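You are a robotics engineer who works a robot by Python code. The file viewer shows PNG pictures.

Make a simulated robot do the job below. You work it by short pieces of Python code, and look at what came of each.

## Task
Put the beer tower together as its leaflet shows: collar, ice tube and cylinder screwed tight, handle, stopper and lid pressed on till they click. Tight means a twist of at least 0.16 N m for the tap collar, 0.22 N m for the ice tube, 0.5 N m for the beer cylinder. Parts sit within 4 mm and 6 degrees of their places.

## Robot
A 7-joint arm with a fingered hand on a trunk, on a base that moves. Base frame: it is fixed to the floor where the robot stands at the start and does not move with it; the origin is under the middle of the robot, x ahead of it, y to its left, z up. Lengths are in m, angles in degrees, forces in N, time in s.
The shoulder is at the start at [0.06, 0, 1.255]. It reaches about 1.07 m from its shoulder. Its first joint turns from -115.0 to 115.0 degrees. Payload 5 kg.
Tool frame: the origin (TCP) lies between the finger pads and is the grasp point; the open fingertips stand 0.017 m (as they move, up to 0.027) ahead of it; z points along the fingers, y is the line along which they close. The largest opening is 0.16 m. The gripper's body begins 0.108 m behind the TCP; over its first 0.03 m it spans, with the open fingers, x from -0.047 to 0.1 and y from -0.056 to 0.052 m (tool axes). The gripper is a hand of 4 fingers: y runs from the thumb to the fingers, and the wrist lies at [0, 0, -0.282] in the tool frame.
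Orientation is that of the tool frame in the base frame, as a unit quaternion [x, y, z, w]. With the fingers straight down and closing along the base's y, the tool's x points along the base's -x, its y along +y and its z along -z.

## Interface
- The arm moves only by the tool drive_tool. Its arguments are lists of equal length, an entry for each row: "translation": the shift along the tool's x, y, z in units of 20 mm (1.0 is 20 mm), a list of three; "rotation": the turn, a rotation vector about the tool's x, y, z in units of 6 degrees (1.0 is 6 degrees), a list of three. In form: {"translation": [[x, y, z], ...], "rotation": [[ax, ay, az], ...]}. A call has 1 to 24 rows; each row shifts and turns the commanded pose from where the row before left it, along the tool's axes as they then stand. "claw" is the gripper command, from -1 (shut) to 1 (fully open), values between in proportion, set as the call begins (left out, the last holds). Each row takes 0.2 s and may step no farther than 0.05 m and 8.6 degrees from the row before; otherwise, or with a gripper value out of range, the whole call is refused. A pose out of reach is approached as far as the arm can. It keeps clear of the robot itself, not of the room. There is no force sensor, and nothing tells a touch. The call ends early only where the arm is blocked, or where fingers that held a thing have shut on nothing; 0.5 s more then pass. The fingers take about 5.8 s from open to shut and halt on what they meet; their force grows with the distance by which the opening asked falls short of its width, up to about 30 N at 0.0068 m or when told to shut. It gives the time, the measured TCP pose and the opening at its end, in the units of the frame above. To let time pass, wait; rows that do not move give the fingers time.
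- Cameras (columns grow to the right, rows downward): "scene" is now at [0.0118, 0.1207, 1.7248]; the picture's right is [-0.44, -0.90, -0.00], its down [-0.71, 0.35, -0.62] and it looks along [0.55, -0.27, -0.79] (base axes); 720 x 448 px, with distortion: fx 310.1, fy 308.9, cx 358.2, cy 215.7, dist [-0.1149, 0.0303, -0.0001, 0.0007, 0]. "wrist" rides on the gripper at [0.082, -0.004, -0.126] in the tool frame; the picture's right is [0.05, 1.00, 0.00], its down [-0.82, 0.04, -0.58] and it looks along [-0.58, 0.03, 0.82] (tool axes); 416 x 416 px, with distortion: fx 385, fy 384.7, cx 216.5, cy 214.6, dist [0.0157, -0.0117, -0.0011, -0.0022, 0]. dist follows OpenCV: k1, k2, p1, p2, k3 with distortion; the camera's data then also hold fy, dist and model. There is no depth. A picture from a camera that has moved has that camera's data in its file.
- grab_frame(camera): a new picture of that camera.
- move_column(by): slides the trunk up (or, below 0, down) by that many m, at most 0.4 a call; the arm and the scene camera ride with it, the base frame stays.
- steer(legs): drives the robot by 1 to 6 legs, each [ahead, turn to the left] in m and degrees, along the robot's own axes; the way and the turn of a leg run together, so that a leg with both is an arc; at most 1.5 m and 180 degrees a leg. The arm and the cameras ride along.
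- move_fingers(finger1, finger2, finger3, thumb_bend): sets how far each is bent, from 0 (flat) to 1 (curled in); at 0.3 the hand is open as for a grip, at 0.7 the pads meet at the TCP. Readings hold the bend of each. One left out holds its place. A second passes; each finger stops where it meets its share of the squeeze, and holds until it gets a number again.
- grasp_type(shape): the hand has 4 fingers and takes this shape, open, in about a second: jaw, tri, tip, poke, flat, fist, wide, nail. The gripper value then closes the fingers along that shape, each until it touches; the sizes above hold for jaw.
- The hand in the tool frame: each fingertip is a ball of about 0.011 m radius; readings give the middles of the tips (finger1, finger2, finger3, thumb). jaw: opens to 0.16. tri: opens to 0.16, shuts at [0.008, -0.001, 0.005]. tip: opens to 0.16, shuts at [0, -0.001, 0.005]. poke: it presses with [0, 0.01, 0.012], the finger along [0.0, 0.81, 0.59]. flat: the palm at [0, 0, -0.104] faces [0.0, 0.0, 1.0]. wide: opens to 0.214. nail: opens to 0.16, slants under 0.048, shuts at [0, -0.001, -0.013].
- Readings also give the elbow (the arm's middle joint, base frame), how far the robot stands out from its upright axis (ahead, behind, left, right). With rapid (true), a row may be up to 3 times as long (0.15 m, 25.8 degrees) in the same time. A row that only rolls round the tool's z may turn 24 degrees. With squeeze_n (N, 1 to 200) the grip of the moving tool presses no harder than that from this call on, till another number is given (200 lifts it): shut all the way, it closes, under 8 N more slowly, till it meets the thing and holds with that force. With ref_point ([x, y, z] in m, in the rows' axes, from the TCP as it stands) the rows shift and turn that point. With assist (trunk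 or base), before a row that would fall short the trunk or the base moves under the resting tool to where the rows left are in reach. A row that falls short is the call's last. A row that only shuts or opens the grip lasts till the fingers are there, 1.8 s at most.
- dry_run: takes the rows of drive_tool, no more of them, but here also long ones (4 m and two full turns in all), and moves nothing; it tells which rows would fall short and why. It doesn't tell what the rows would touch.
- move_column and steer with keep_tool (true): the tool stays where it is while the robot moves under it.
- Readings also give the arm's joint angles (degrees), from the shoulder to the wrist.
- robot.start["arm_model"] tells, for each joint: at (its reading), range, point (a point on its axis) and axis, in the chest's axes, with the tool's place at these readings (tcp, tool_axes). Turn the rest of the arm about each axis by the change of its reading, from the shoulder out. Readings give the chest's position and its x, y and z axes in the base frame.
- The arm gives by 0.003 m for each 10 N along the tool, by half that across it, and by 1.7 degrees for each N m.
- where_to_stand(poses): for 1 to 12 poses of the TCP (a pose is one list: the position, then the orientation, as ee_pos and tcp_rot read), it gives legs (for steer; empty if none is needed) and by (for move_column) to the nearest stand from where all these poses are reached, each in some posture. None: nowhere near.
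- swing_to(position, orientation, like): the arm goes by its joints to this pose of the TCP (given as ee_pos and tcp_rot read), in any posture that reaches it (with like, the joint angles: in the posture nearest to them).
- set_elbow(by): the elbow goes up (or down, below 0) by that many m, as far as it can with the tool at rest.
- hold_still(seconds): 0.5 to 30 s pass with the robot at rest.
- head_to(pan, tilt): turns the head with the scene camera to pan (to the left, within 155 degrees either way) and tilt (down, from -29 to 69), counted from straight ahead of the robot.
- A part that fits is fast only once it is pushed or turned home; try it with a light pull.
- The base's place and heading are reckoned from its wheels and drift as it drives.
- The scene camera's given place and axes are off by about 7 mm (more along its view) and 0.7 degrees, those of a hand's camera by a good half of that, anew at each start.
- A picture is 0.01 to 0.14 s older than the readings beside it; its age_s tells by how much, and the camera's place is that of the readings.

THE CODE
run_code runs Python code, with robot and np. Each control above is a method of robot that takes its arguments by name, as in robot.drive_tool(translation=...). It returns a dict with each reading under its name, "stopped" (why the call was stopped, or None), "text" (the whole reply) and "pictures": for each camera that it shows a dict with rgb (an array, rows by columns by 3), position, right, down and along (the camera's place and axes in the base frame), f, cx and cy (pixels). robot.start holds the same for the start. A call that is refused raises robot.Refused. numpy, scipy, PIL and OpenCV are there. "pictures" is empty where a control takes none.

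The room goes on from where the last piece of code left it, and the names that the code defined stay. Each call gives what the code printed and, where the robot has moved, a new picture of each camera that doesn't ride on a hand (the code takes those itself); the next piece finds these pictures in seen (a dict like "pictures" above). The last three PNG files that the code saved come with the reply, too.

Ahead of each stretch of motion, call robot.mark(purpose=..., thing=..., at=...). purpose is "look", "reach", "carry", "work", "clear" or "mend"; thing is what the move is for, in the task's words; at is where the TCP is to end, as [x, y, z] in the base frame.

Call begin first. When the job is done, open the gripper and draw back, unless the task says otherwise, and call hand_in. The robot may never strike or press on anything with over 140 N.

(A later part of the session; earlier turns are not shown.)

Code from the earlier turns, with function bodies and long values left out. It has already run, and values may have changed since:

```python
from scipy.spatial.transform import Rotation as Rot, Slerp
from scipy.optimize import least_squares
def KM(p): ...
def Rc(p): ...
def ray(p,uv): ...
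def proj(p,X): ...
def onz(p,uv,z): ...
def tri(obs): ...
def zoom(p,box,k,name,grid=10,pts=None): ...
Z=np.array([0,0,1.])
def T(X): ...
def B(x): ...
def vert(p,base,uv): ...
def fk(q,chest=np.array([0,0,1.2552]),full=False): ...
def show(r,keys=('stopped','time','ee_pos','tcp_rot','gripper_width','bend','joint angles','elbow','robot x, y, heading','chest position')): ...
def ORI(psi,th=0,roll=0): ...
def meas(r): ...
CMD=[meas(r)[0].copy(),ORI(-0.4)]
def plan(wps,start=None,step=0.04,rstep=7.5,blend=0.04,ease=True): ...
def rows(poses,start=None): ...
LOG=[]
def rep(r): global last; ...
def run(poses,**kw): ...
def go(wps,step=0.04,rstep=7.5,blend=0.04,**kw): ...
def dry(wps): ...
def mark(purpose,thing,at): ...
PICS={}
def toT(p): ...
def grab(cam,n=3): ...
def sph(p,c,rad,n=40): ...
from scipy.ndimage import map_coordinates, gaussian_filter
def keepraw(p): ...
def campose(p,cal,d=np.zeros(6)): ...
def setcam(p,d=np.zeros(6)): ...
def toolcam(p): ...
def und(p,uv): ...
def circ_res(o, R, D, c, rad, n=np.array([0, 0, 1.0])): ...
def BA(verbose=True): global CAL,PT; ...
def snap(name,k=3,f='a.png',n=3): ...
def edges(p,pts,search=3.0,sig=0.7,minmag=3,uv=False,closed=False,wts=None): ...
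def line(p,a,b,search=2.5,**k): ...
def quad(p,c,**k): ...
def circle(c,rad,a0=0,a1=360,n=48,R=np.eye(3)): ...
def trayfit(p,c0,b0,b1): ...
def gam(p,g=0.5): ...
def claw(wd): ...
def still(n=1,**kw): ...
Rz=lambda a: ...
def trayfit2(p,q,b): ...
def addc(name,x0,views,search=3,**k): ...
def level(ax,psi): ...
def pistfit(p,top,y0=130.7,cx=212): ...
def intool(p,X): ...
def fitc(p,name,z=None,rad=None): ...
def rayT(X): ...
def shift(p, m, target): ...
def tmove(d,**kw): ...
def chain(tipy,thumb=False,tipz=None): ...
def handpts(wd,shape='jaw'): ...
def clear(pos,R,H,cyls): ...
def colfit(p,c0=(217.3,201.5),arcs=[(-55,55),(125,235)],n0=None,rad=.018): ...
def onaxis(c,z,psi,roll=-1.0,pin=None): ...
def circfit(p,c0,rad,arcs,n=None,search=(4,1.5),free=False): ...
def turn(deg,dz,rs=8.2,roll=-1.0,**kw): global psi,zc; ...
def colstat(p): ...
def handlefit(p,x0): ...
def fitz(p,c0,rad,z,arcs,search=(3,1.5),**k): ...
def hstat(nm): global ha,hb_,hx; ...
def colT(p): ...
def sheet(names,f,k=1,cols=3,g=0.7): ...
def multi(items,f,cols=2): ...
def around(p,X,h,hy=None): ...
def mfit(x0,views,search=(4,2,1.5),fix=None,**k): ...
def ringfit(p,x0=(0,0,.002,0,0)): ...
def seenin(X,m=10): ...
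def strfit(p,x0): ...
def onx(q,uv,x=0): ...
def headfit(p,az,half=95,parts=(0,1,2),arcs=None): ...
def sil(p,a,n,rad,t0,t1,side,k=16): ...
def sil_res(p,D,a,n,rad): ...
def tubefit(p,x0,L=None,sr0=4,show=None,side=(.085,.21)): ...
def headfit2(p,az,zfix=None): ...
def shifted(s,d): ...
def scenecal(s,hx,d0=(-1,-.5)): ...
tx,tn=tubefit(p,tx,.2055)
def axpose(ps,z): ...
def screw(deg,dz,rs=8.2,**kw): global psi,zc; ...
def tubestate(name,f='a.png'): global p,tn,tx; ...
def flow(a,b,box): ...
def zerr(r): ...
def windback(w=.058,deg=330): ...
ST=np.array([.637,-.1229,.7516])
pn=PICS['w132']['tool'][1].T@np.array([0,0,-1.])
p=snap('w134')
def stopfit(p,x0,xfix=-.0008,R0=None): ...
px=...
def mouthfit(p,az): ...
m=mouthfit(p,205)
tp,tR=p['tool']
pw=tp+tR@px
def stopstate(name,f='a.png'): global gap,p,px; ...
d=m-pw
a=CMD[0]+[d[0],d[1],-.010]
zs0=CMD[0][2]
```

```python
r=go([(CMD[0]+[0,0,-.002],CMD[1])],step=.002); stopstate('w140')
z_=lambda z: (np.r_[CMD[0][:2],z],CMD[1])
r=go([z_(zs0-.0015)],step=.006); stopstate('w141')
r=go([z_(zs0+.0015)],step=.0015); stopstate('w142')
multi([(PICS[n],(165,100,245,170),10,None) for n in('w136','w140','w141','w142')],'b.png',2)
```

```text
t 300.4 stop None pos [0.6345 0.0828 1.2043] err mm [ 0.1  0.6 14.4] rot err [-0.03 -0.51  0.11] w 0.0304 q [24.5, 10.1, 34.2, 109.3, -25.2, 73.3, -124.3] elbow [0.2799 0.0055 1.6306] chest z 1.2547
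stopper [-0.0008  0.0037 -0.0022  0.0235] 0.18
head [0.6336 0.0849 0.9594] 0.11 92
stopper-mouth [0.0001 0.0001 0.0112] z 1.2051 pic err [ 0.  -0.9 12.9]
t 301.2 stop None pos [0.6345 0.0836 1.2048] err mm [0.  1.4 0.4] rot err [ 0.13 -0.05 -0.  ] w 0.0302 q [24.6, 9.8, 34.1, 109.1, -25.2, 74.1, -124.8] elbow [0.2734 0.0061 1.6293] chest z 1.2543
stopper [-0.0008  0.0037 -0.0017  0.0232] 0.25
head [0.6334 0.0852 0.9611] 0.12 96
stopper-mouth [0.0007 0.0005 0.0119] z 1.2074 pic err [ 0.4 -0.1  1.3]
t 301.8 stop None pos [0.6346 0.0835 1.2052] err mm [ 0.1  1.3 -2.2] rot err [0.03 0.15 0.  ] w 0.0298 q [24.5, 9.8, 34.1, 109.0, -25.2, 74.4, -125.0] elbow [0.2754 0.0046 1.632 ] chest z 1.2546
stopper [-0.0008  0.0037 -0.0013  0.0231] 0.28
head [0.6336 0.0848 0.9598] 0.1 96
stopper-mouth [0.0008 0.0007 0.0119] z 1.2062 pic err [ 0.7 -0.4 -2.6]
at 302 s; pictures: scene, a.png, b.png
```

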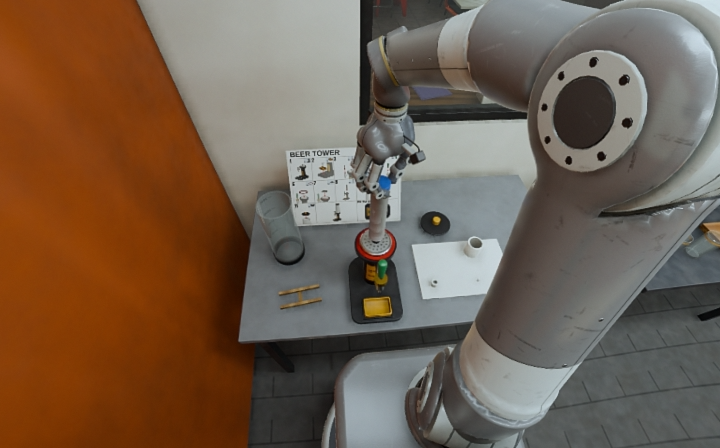

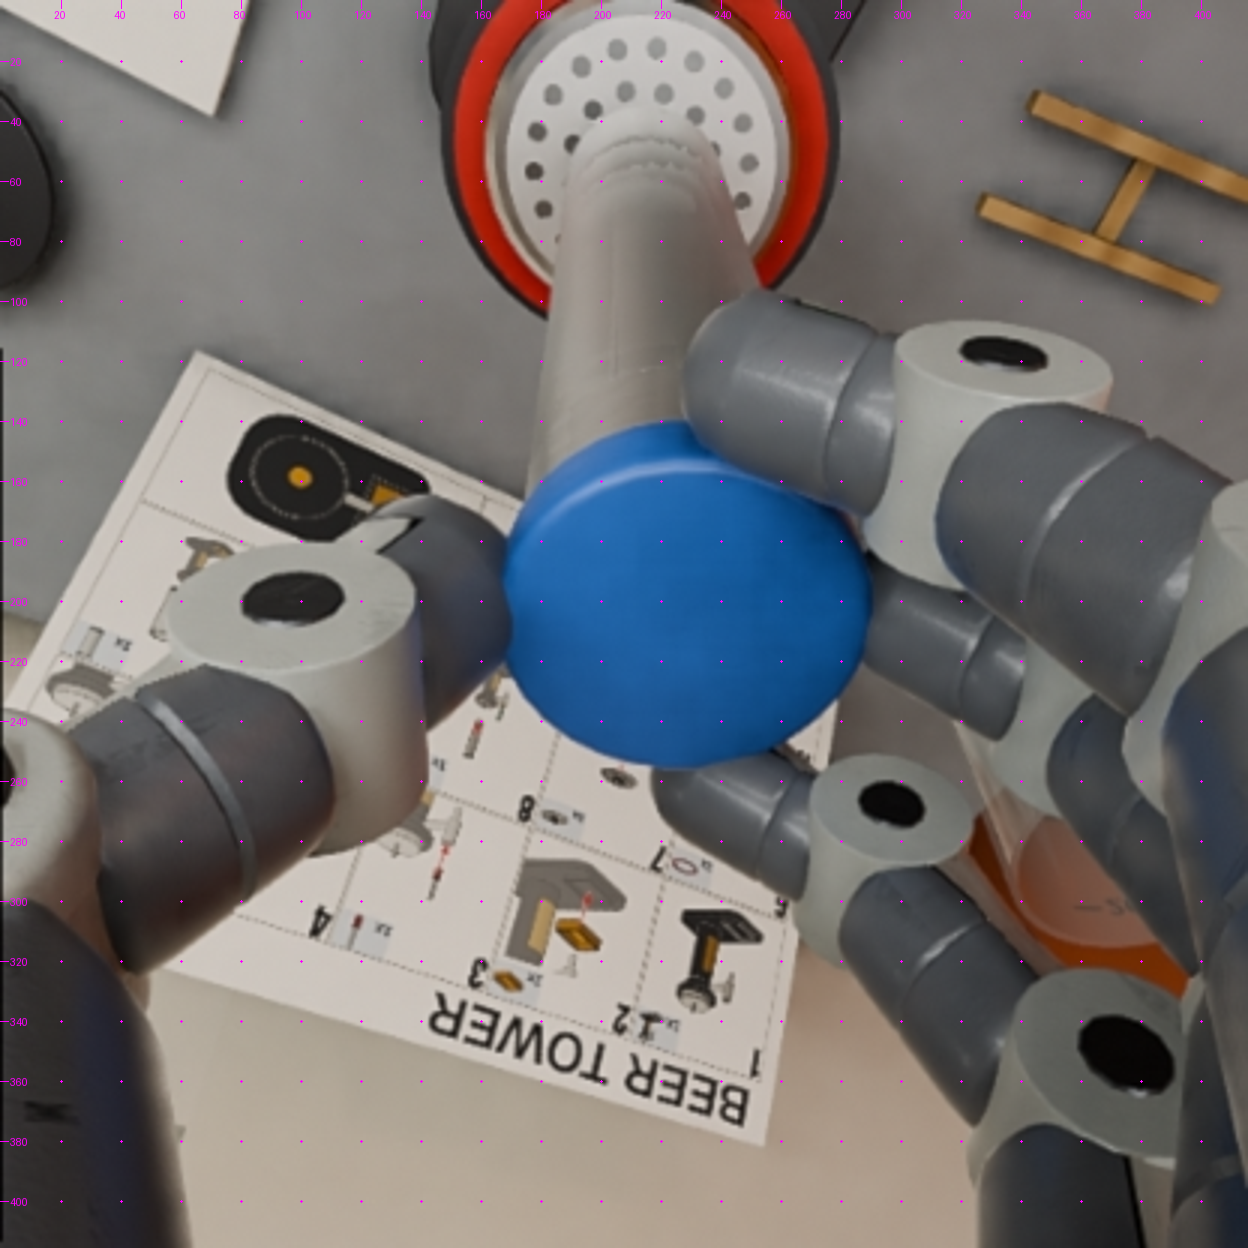

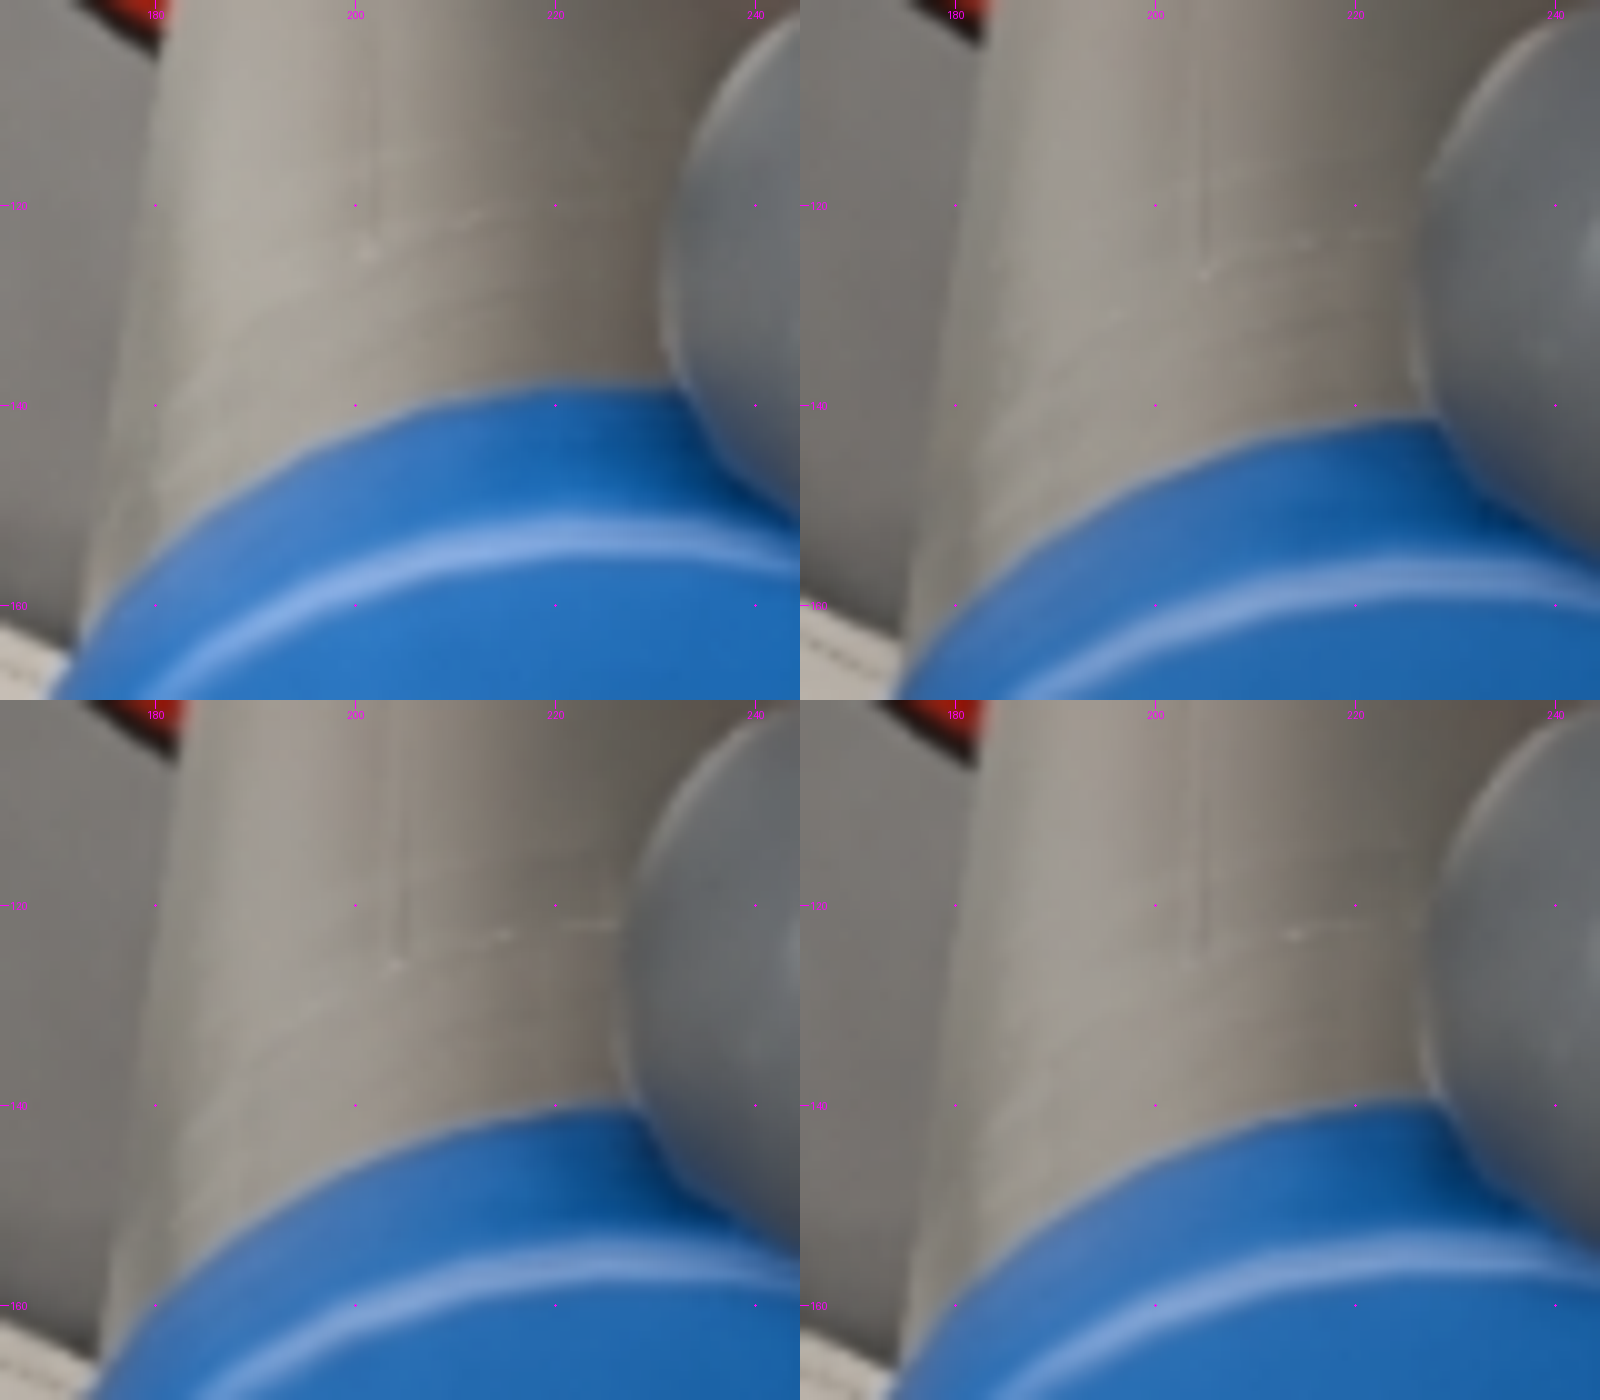

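```python
r=go([(CMD[0]+[.0008,-.0011,0],CMD[1])],step=.0008); stopstate('w143')
```

```text
t 303.2 stop None pos [0.6349 0.0835 1.2063] err mm [-0.4  2.4 -1.1] rot err [-0.02  0.   -0.11] w 0.0287 q [24.5, 9.8, 34.1, 108.8, -25.5, 74.7, -124.8] elbow [0.2764 0.0033 1.6307] chest z 1.2548
stopper [-0.0008  0.0038 -0.0007  0.0233] 0.34
head [0.6343 0.0858 0.9607] 0.14 97
stopper-mouth [0.001  0.     0.0133] z 1.2085 pic err [0.9 1.  0.4]
at 303 s; pictures: scene, a.png
```

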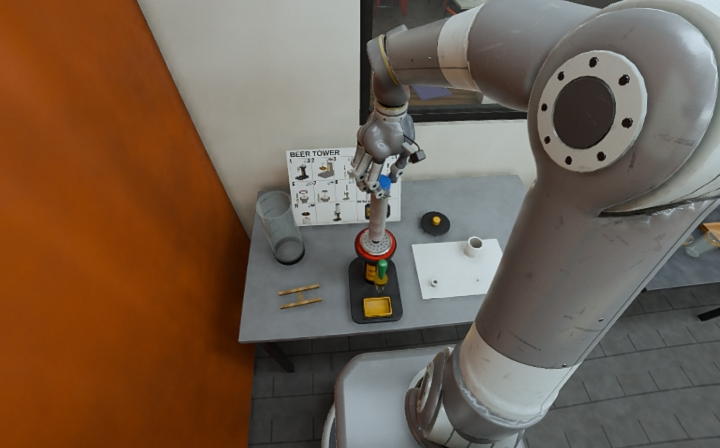

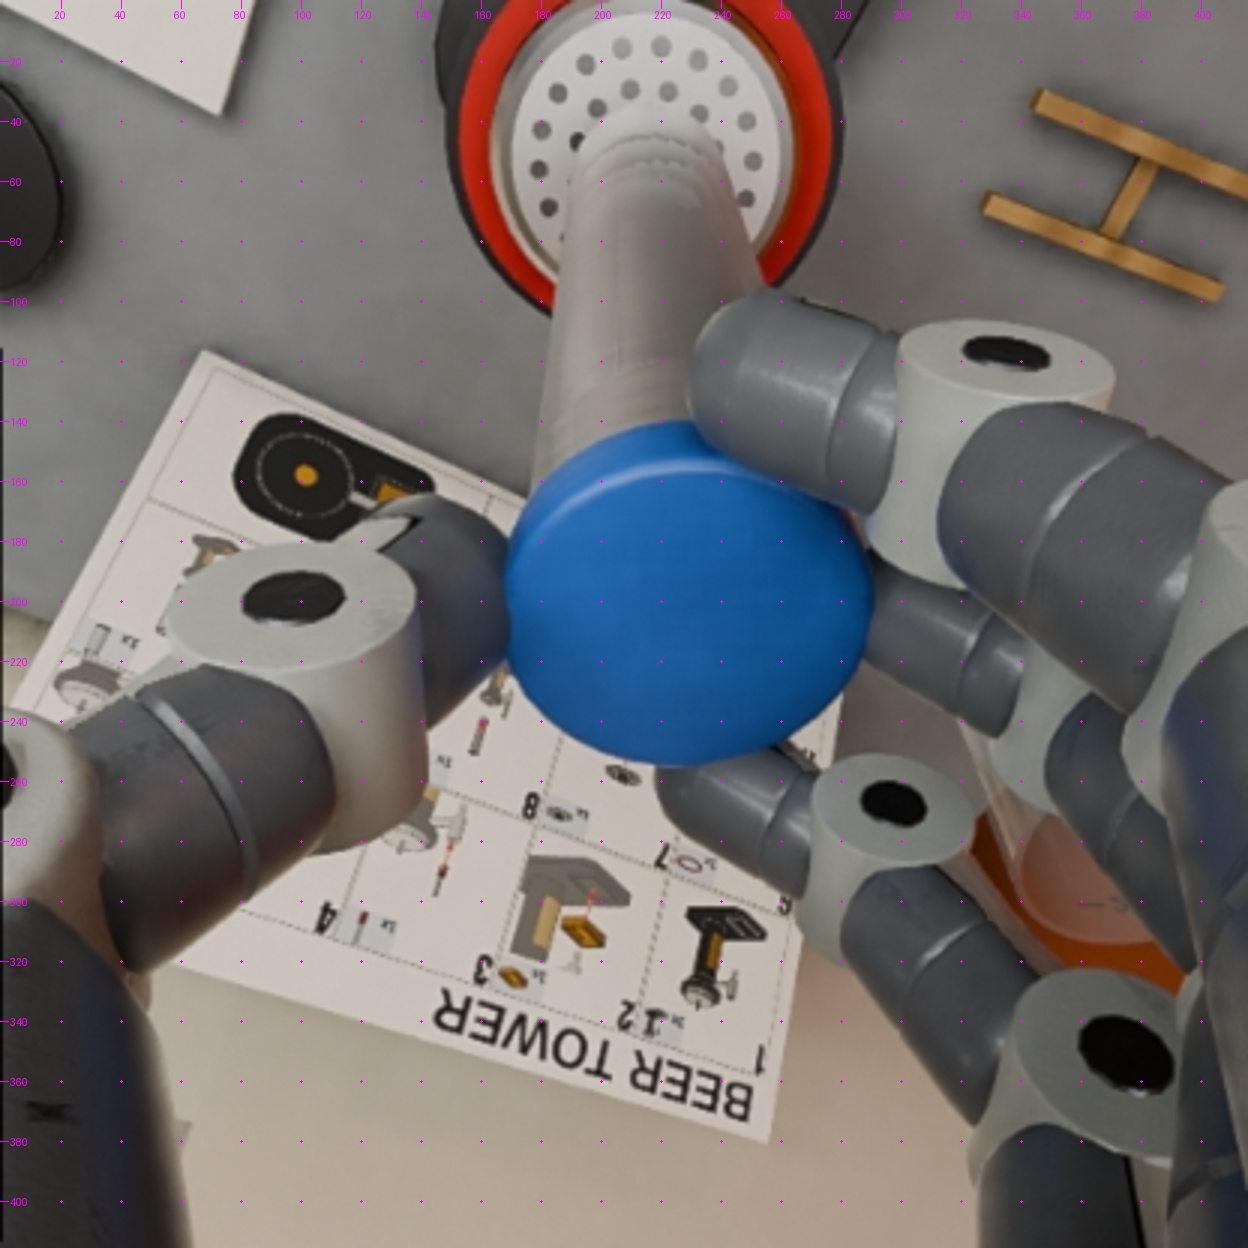

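```python
p=snap('w144',n=8)
multi([(PICS[n],(165,100,245,170),10,None) for n in('w141','w142','w143','w144')],'b.png',2)
def seamgap(p):
    im=gaussian_filter(p['rgb'].astype(float),(.5,1.0,0)); out=[]
    for x in(206,210,214,218,222):
        col=im[:,x]; g=col.mean(1); hp=g-gaussian_filter(g,2.5); i=118+np.argmax(hp[118:131]); d=(hp[i-1]-hp[i+1])/(2*(hp[i-1]-2*hp[i]+hp[i+1]))
        rr=col[:,0]; th=(rr[134]+rr[149])/2; j=134+np.argmax(rr[134:150]<th); e=j-1+(rr[j-1]-th)/(rr[j-1]-rr[j]); out.append((round(i+d,1),round(e,1),round(e-i-d,1)))
    return out
for n in('w136','w137','w138','w139','w140','w141','w142','w143','w144'): print(n,np.array(seamgap(PICS[n])).T.tolist())
stopstate('w145')
```

```text
w136 [[122.2, 121.7, 120.6, 126.9, 120.2], [141.0, 140.1, 139.3, 138.6, 138.2], [18.8, 18.4, 18.8, 11.7, 18.0]]
w137 [[123.2, 122.6, 121.8, 120.2, 120.9], [142.8, 141.6, 140.8, 140.2, 139.8], [19.5, 19.0, 19.1, 20.0, 18.9]]
w138 [[124.2, 123.2, 122.8, 122.0, 121.9], [143.7, 142.5, 141.7, 140.9, 140.5], [19.5, 19.4, 18.9, 19.0, 18.6]]
w139 [[125.8, 124.2, 123.8, 122.9, 122.9], [145.1, 143.7, 143.1, 142.4, 141.7], [19.4, 19.6, 19.3, 19.5, 18.8]]
w140 [[126.1, 124.2, 123.8, 127.0, 122.9], [145.5, 144.1, 143.4, 142.6, 142.0], [19.3, 19.9, 19.6, 15.7, 19.1]]
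w141 [[125.8, 123.5, 123.1, 125.5, 122.0], [144.2, 142.9, 142.0, 141.3, 140.7], [18.4, 19.3, 18.9, 15.8, 18.6]]
w142 [[124.9, 123.4, 122.9, 122.1, 122.2], [143.7, 142.4, 141.5, 140.7, 140.1], [18.8, 19.0, 18.6, 18.6, 18.0]]
w143 [[123.8, 121.6, 125.3, 120.0, 120.3], [143.9, 142.6, 141.6, 140.8, 140.1], [20.1, 21.0, 16.3, 20.7, 19.8]]
w144 [[123.8, 121.6, 125.2, 120.0, 120.3], [143.9, 142.6, 141.6, 140.8, 140.1], [20.2, 21.0, 16.4, 20.7, 19.7]]
stopper [-0.0008  0.0038 -0.0007  0.0233] 0.34
head [0.6343 0.0858 0.9607] 0.14 97
stopper-mouth [0.001  0.0001 0.0133] z 1.2085 pic err [0.9 1.  0.4]
at 303 s; pictures: b.png, a.png
```

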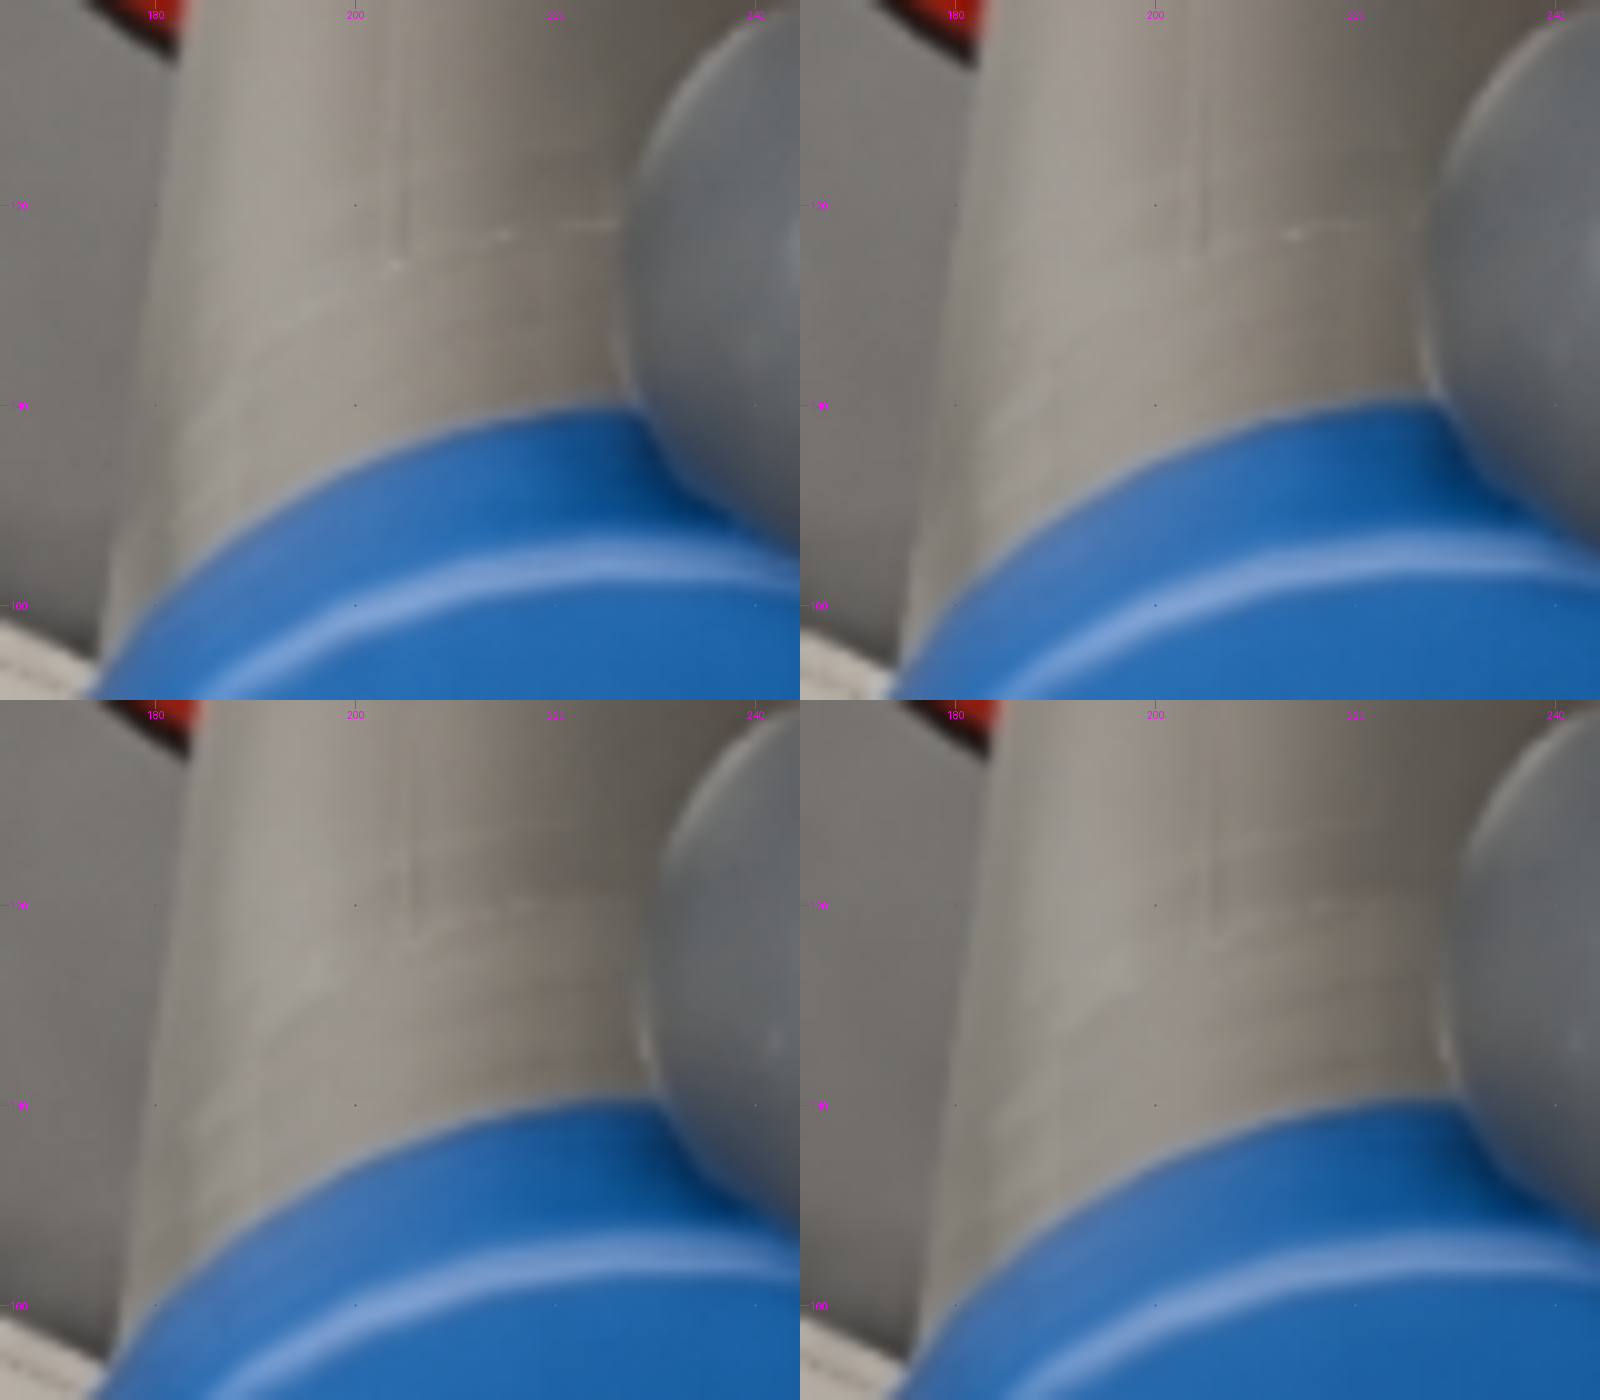

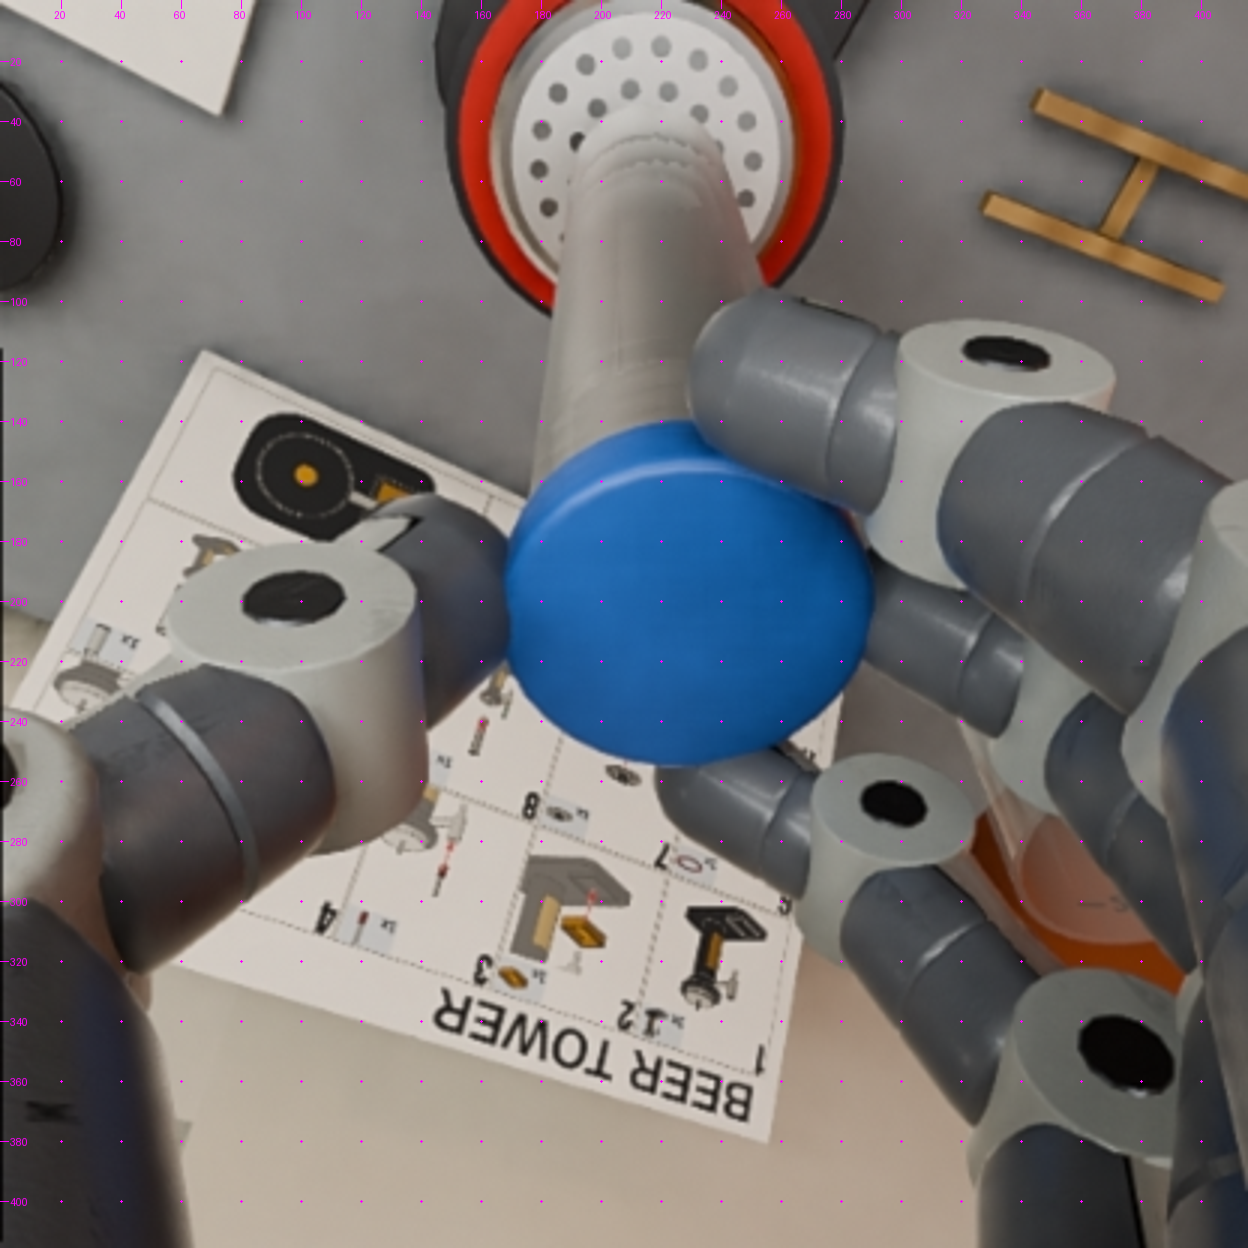

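```python
for t,c,R_,d in LOG:
    if 155<t<177 or t>295:
        pp,RR=meas(d); print(t,'cmd',c.round(4),'z',pp[2].round(4),'err',((pp-c)*1e3).round(1),np.degrees(Rot.from_matrix(RR@R_.T).as_rotvec()).round(2),d['gripper_width'],d['joint angles'])
for n in range(135,144): print(n,flow(PICS['w142'],PICS['w%d'%n],(55,20,90,50)),flow(PICS['w142'],PICS['w%d'%n],(315,20,415,110)),flow(PICS['w142'],PICS['w%d'%n],(140,0,285,60)))
```

```text
156.2 cmd [0.5137 0.0863 1.0703] z 1.0706 err [ 1.2 -0.6  0.3] [ 0.03 -0.03 -0.03] 0.0178 [-85.3, 32.3, -84.8, 135.7, 24.9, 60.0, 103.1]
157.4 cmd [0.5118 0.0863 1.0516] z 1.0502 err [ 1.1  0.4 -1.4] [ 0.14 -0.06  0.05] 0.0178 [-82.1, 33.2, -80.9, 136.8, 28.7, 57.2, 101.7]
158.6 cmd [0.5118 0.0863 1.0416] z 1.0415 err [ 2.3  0.1 -0.1] [0.07 0.09 0.05] 0.0178 [-80.2, 33.9, -78.6, 137.0, 30.8, 55.9, 100.9]
160.1 cmd [0.5118 0.0863 1.0286] z 1.033 err [2.9 0.7 4.4] [ 0.14 -0.06 -0.03] 0.0181 [-78.4, 34.6, -76.4, 137.2, 32.9, 54.7, 100.0]
161.0 cmd [0.5118 0.0863 1.0231] z 1.0319 err [2.7 0.2 8.8] [ 0.22 -0.2  -0.11] 0.0198 [-78.2, 34.7, -76.1, 137.2, 33.3, 54.4, 99.9]
162.4 cmd [0.5113 0.0863 1.0346] z 1.0345 err [ 2.7 -0.3 -0.1] [ 0.04 -0.02  0.22] 0.0193 [-79.1, 34.4, -77.1, 137.3, 32.3, 55.0, 100.3]
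163.6 cmd [0.5113 0.0863 1.0441] z 1.0445 err [1.1 0.4 0.4] [ 0.04 -0.02  0.13] 0.0192 [-80.8, 33.8, -79.1, 137.0, 30.4, 56.3, 101.1]
164.6 cmd [0.5116 0.0863 1.0481] z 1.0482 err [2.4 0.9 0.1] [ 0.04 -0.02  0.22] 0.0192 [-81.5, 33.6, -80.0, 136.8, 29.7, 56.8, 101.4]
165.6 cmd [0.5113 0.0861 1.0541] z 1.0543 err [1.3 1.2 0.2] [-0.17  0.27  0.22] 0.0192 [-82.8, 33.1, -81.6, 136.7, 28.3, 57.7, 101.8]
166.8 cmd [0.5113 0.0861 1.0701] z 1.0706 err [2.  1.4 0.5] [-0.17  0.27  0.13] 0.0192 [-85.7, 32.3, -85.4, 136.0, 25.1, 60.1, 102.7]
168.0 cmd [0.5114 0.0857 1.0499] z 1.05 err [3.4 1.1 0.1] [-0.25  0.42  0.22] 0.0192 [-81.9, 32.7, -80.5, 136.8, 28.4, 56.8, 102.2]
169.3 cmd [0.5117 0.085  1.0379] z 1.0382 err [2.3 0.2 0.3] [-0.25  0.42  0.22] 0.0189 [-79.5, 33.6, -77.7, 137.1, 30.9, 55.2, 101.1]
170.9 cmd [0.5121 0.085  1.0169] z 1.0307 err [ 3.4  0.2 13.8] [-0.02 -0.01  0.06] 0.0232 [-77.6, 34.4, -75.5, 137.3, 33.4, 53.6, 100.1]
172.6 cmd [0.5117 0.0855 1.0344] z 1.0349 err [2.3 0.  0.5] [ 0.01  0.1  -0.11] 0.0209 [-79.4, 33.8, -77.3, 137.4, 31.9, 54.5, 100.9]
173.2 cmd [0.5117 0.0855 1.0406] z 1.0385 err [ 2.4 -0.1 -2.1] [-0.09  0.13  0.13] 0.0198 [-80.2, 33.4, -78.3, 137.3, 30.9, 55.1, 101.2]
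174.6 cmd [0.5117 0.0855 1.0236] z 1.0317 err [2.9 0.8 8.1] [-0.16 -0.09  0.06] 0.0208 [-78.2, 34.3, -76.0, 137.3, 33.0, 53.9, 100.3]
175.8 cmd [0.5117 0.0855 1.0306] z 1.0303 err [ 2.2 -0.  -0.3] [-0.17  0.27  0.13] 0.0577 [-78.6, 34.1, -76.3, 137.5, 32.8, 54.0, 100.5]
176.7 cmd [0.5141 0.0858 1.0306] z 1.0303 err [-0.3 -0.2 -0.3] [-0.1   0.13  0.06] 0.1594 [-78.6, 34.1, -76.3, 137.5, 32.8, 54.0, 100.5]
295.1 cmd [0.6316 0.0808 1.2349] z 1.2341 err [-0.6  1.  -0.8] [-0.28  0.01 -0.11] 0.0289 [25.3, 7.6, 34.5, 106.9, -25.7, 79.3, -127.5]
296.6 cmd [0.6345 0.0822 1.2129] z 1.2134 err [-0.2  1.6  0.5] [-0.23 -0.09 -0.11] 0.0282 [24.6, 9.4, 34.4, 108.3, -25.6, 75.7, -125.2]
297.5 cmd [0.6345 0.0822 1.2059] z 1.2052 err [-0.7  2.2 -0.7] [ 0.03 -0.1  -0.12] 0.0283 [24.6, 9.8, 34.3, 108.9, -25.3, 74.5, -124.7]
298.6 cmd [0.6345 0.0822 1.1999] z 1.205 err [-0.4  1.1  5.1] [-0.03 -0.25 -0.12] 0.0284 [24.6, 9.9, 34.3, 109.1, -25.2, 74.0, -124.6]
299.3 cmd [0.6345 0.0822 1.1959] z 1.2044 err [-0.3 -0.1  8.5] [ 0.02 -0.36 -0.  ] 0.0289 [24.6, 10.0, 34.2, 109.1, -25.2, 73.8, -124.5]
300.1 cmd [0.6345 0.0822 1.1919] z 1.2045 err [ 0.   0.7 12.6] [-0.03 -0.51 -0.01] 0.0302 [24.5, 10.1, 34.2, 109.2, -25.2, 73.3, -124.2]
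300.4 cmd [0.6345 0.0822 1.1899] z 1.2043 err [ 0.1  0.6 14.4] [-0.03 -0.51  0.11] 0.0304 [24.5, 10.1, 34.2, 109.3, -25.2, 73.3, -124.3]
301.2 cmd [0.6345 0.0822 1.2044] z 1.2048 err [0.  1.4 0.4] [ 0.13 -0.05 -0.  ] 0.0302 [24.6, 9.8, 34.1, 109.1, -25.2, 74.1, -124.8]
301.8 cmd [0.6345 0.0822 1.2074] z 1.2052 err [ 0.1  1.3 -2.2] [0.03 0.15 0.  ] 0.0298 [24.5, 9.8, 34.1, 109.0, -25.2, 74.4, -125.0]
303.2 cmd [0.6353 0.0811 1.2074] z 1.2063 err [-0.4  2.4 -1.1] [-0.02  0.   -0.11] 0.0287 [24.5, 9.8, 34.1, 108.8, -25.5, 74.7, -124.8]
135 [ 2.26 -1.26] [-0.94 -1.64] [-0.35 -1.89]
136 [ 0.1  -0.15] [-0.29 -0.6 ] [-0.81 -0.39]
137 [ 0.17 -1.4 ] [ 0.73 -1.26] [-0.17 -1.19]
138 [ 0.17 -2.19] [ 1.2  -1.73] [ 0.21 -1.78]
139 [ 0.9 -3.2] [ 2.67 -2.57] [ 1.22 -2.51]
140 [ 0.93 -3.42] [ 2.89 -2.62] [ 1.42 -2.62]
141 [ 0.37 -0.97] [ 0.84 -0.67] [ 0.41 -0.63]
142 [ 0.02 -0.03] [ 0.   -0.01] [-0.   -0.03]
143 [ 2.21 -0.17] [ 1.4  -0.62] [ 1.54 -0.53]
at 303 s; pictures: none, as the robot has not moved
```

```python
q=PICS['w130']; t2,n2=tubefit(q,tx,.2055); qq=toolcam(q)
for dz in(.024,.025,.026,.028,.03): print(dz,proj(qq,t2[:3]+dz*n2+[.022,0,0]))
q=PICS['w125']; t2,n2=tubefit(q,[-.0015,.0029,-.0372,.03,.014,.2055],.2055); qq=toolcam(q)
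for dz in(.024,.025,.026,.028,.03): print(dz,proj(qq,t2[:3]+dz*n2+[.022,0,0]))
for n in('w134','w135','w136','w141','w143'):
    q=toolcam(PICS[n]); top=stopfit(PICS[n],px); Rr=Rot.align_vectors([pn],[Z])[0].as_matrix(); x=np.array([.01,.0237])
    for sr in(3,1.5):
        D=und(q,edges(q,circle(top+x[0]*pn,x[1],-75,2,24,Rr),sr)); x=least_squares(lambda y:circ_res(q['position'],Rc(q),D,top+y[0]*pn,y[1],pn),x,x_scale=1e-3,loss='soft_l1',f_scale=.4).x
    print(n,'cap bottom below px, radius',x)
for n in ['w%d'%i for i in range(80,96)]: print(n,PICS[n]['cmd'][0] if isinstance(PICS[n]['cmd'],(list,tuple)) else PICS[n]['cmd'],PICS[n]['tool'][0])
multi([(gam(PICS[n],.7),(175,80,265,170),6,None) for n in('w84','w85','w91','w92','w93','w94','w95')],'a.png',3)
```

```text
tube top [-0.0017  0.0059 -0.0386] tilt [1.4255 0.3154] L 0.2055 bottom [-0.0006  0.0008  0.1668] 0.14 106
0.024 [[239.0375 178.8753]]
0.025 [[238.8118 177.3213]]
0.026 [[238.589  175.7874]]
0.028 [[238.1519 172.7787]]
0.03 [[237.7258 169.846 ]]
tube top [-0.0015  0.0029 -0.0372] tilt [1.6985 0.7981] L 0.2055 bottom [ 0.0014 -0.0032  0.1682] 0.15 102
0.024 [[229.361 174.863]]
0.025 [[229.1869 173.3216]]
0.026 [[229.0149 171.7998]]
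0.028 [[228.6775 168.8141]]
0.03 [[228.3484 165.9029]]
stopper [-0.0008  0.0024  0.0002  0.0234] 0.18
w134 cap bottom below px, radius [0.0105 0.0238]
stopper [-0.0008  0.0025  0.0006  0.0235] 0.22
w135 cap bottom below px, radius [0.0096 0.024 ]
stopper [-0.0008  0.0025  0.0004  0.0234] 0.09
w136 cap bottom below px, radius [0.0097 0.0241]
stopper [-0.0008  0.0037 -0.0016  0.0232] 0.24
w141 cap bottom below px, radius [0.01  0.024]
stopper [-0.0008  0.0038 -0.0007  0.0233] 0.34
w143 cap bottom below px, radius [0.0099 0.0239]
w80 [0.5137 0.0863 1.0703] [0.5155 0.0862 1.07  ]
w81 [0.5118 0.0863 1.0516] [0.5134 0.0847 1.0507]
w82 [0.5118 0.0863 1.0416] [0.5133 0.0858 1.0431]
w83 [0.5118 0.0863 1.0286] [0.5137 0.0854 1.033 ]
w84 [0.5118 0.0863 1.0231] [0.5139 0.0875 1.0311]
w85 [0.5113 0.0863 1.0346] [0.5136 0.0867 1.0352]
w86 [0.5113 0.0863 1.0441] [0.5131 0.0859 1.0426]
w87 [0.5116 0.0863 1.0481] [0.5138 0.0869 1.0483]
w88 [0.5113 0.0861 1.0541] [0.5125 0.0858 1.0548]
w89 [0.5113 0.0861 1.0701] [0.5128 0.0859 1.0706]
w90 [0.5114 0.0857 1.0499] [0.5127 0.0856 1.0496]
w91 [0.5117 0.085  1.0379] [0.5132 0.0854 1.0378]
w92 [0.5121 0.085  1.0169] [0.5153 0.0836 1.0294]
w93 [0.5117 0.0855 1.0344] [0.5138 0.0854 1.0358]
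w94 [0.5117 0.0855 1.0236] [0.5143 0.0856 1.0316]
w95 [0.5117 0.0855 1.0306] [0.5143 0.0861 1.0309]
at 303 s; pictures: a.png
```

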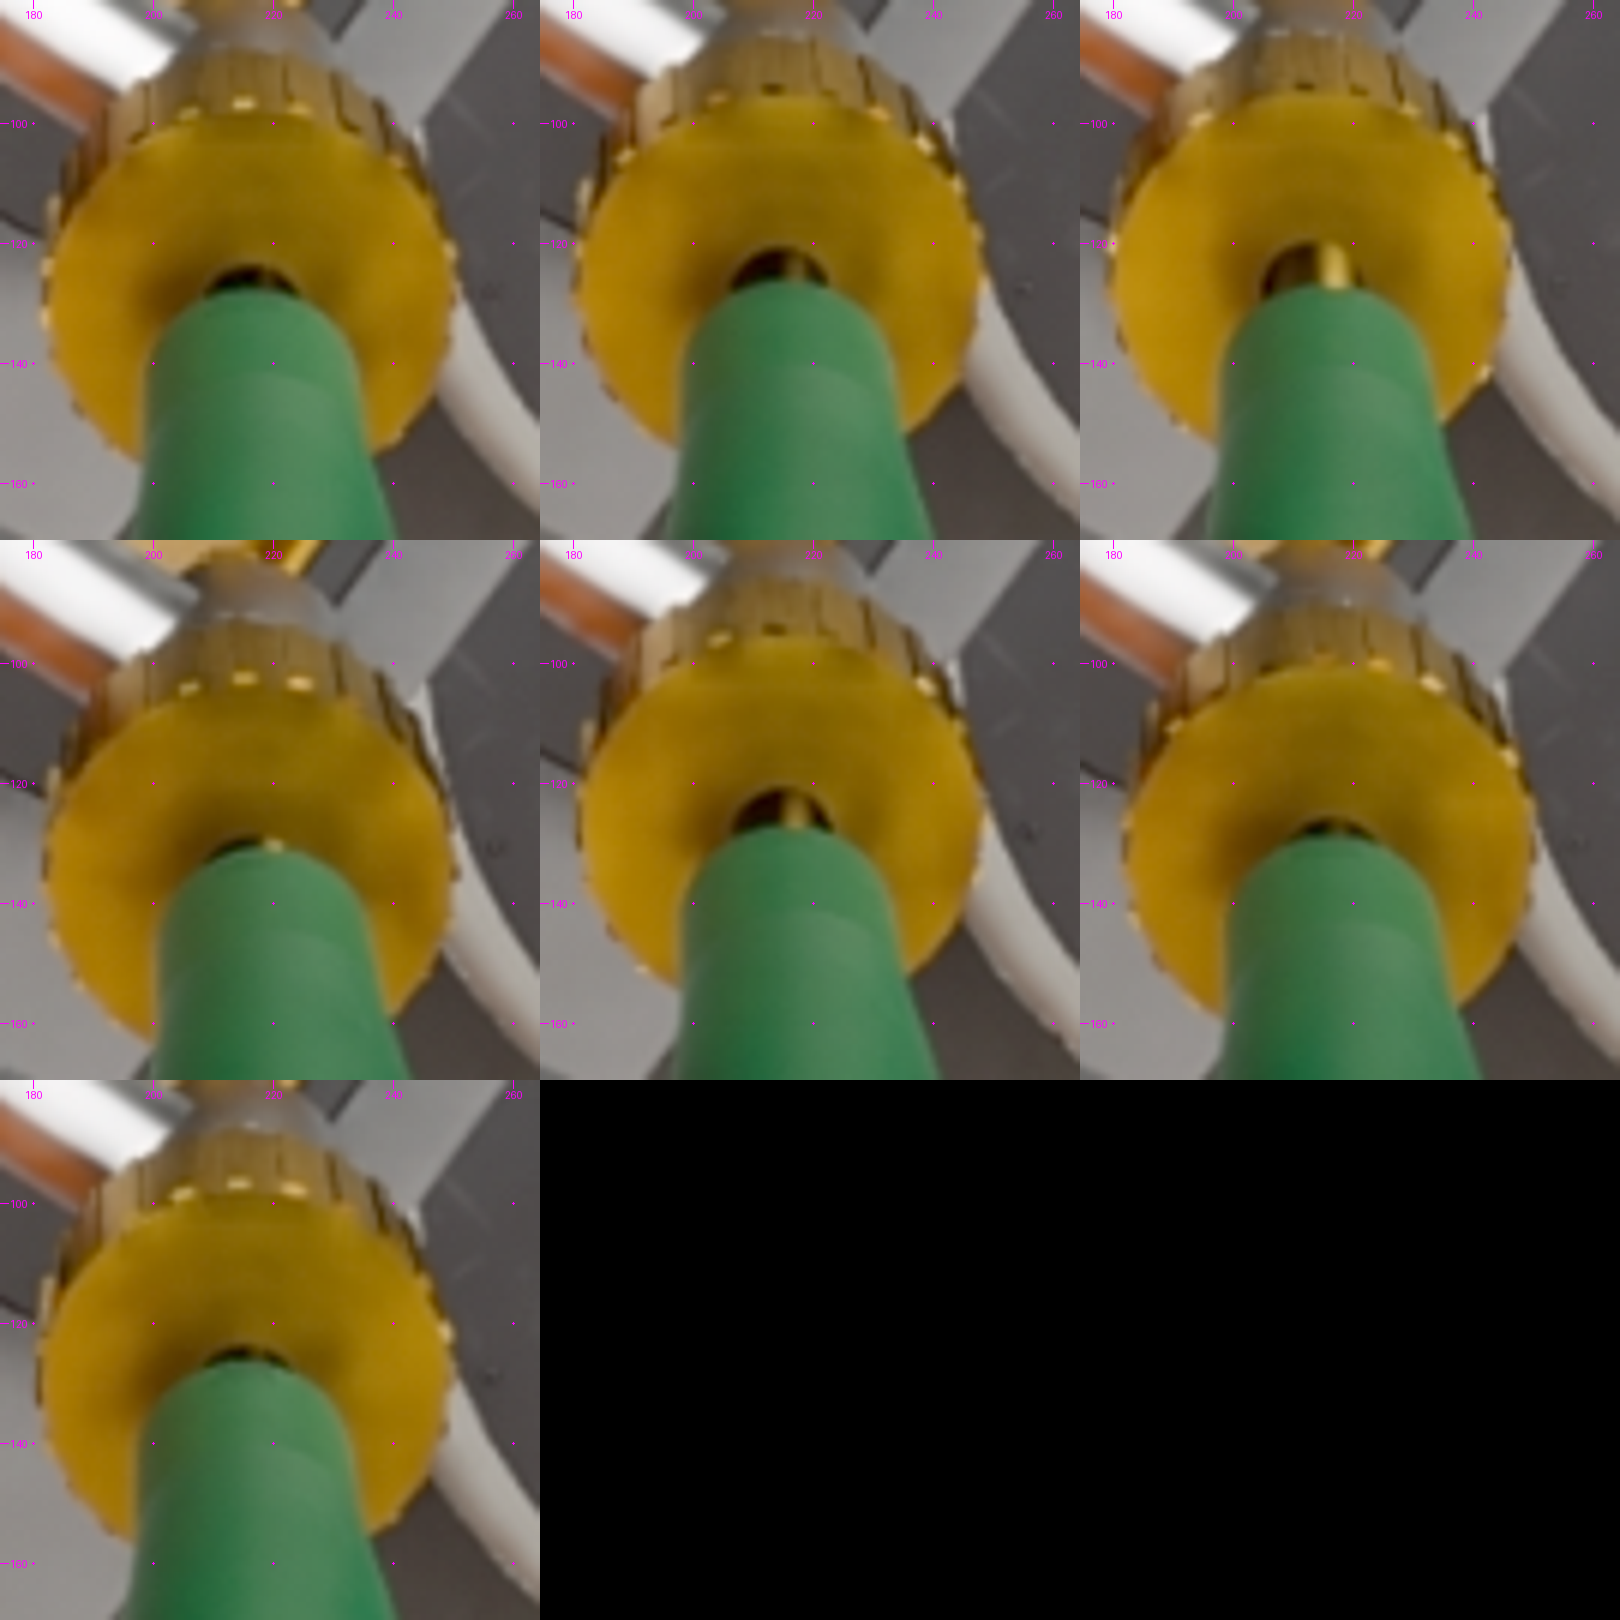

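```python
q=toolcam(PICS['w130']); print('seam below top',onx(q,(240,186),-.0016+.022)[2]+.0386, onx(toolcam(PICS['w125']),(229,181.3),-.0012+.022)[2]+.0372)
for n,a,b in(('w136',120.0,138.2),('w140',122.7,141.8),('w141',121.9,140.4),('w142',122.0,139.9),('w143',120.0,139.9)):
    q=toolcam(PICS[n]); print(n,(onx(q,(224,a),-.0008+.022)[2]-onx(q,(226,b),-.0008+.024)[2]).round(4))
multi([(PICS[n],(180,100,240,150),13,None) for n in('w134','w135')],'b.png',2)
```

```text
seam below top 0.019451149020472285 0.01995392626206957
w136 0.0232
w140 0.0234
w141 0.0231
w142 0.0225
w143 0.0248
at 303 s; pictures: b.png
```

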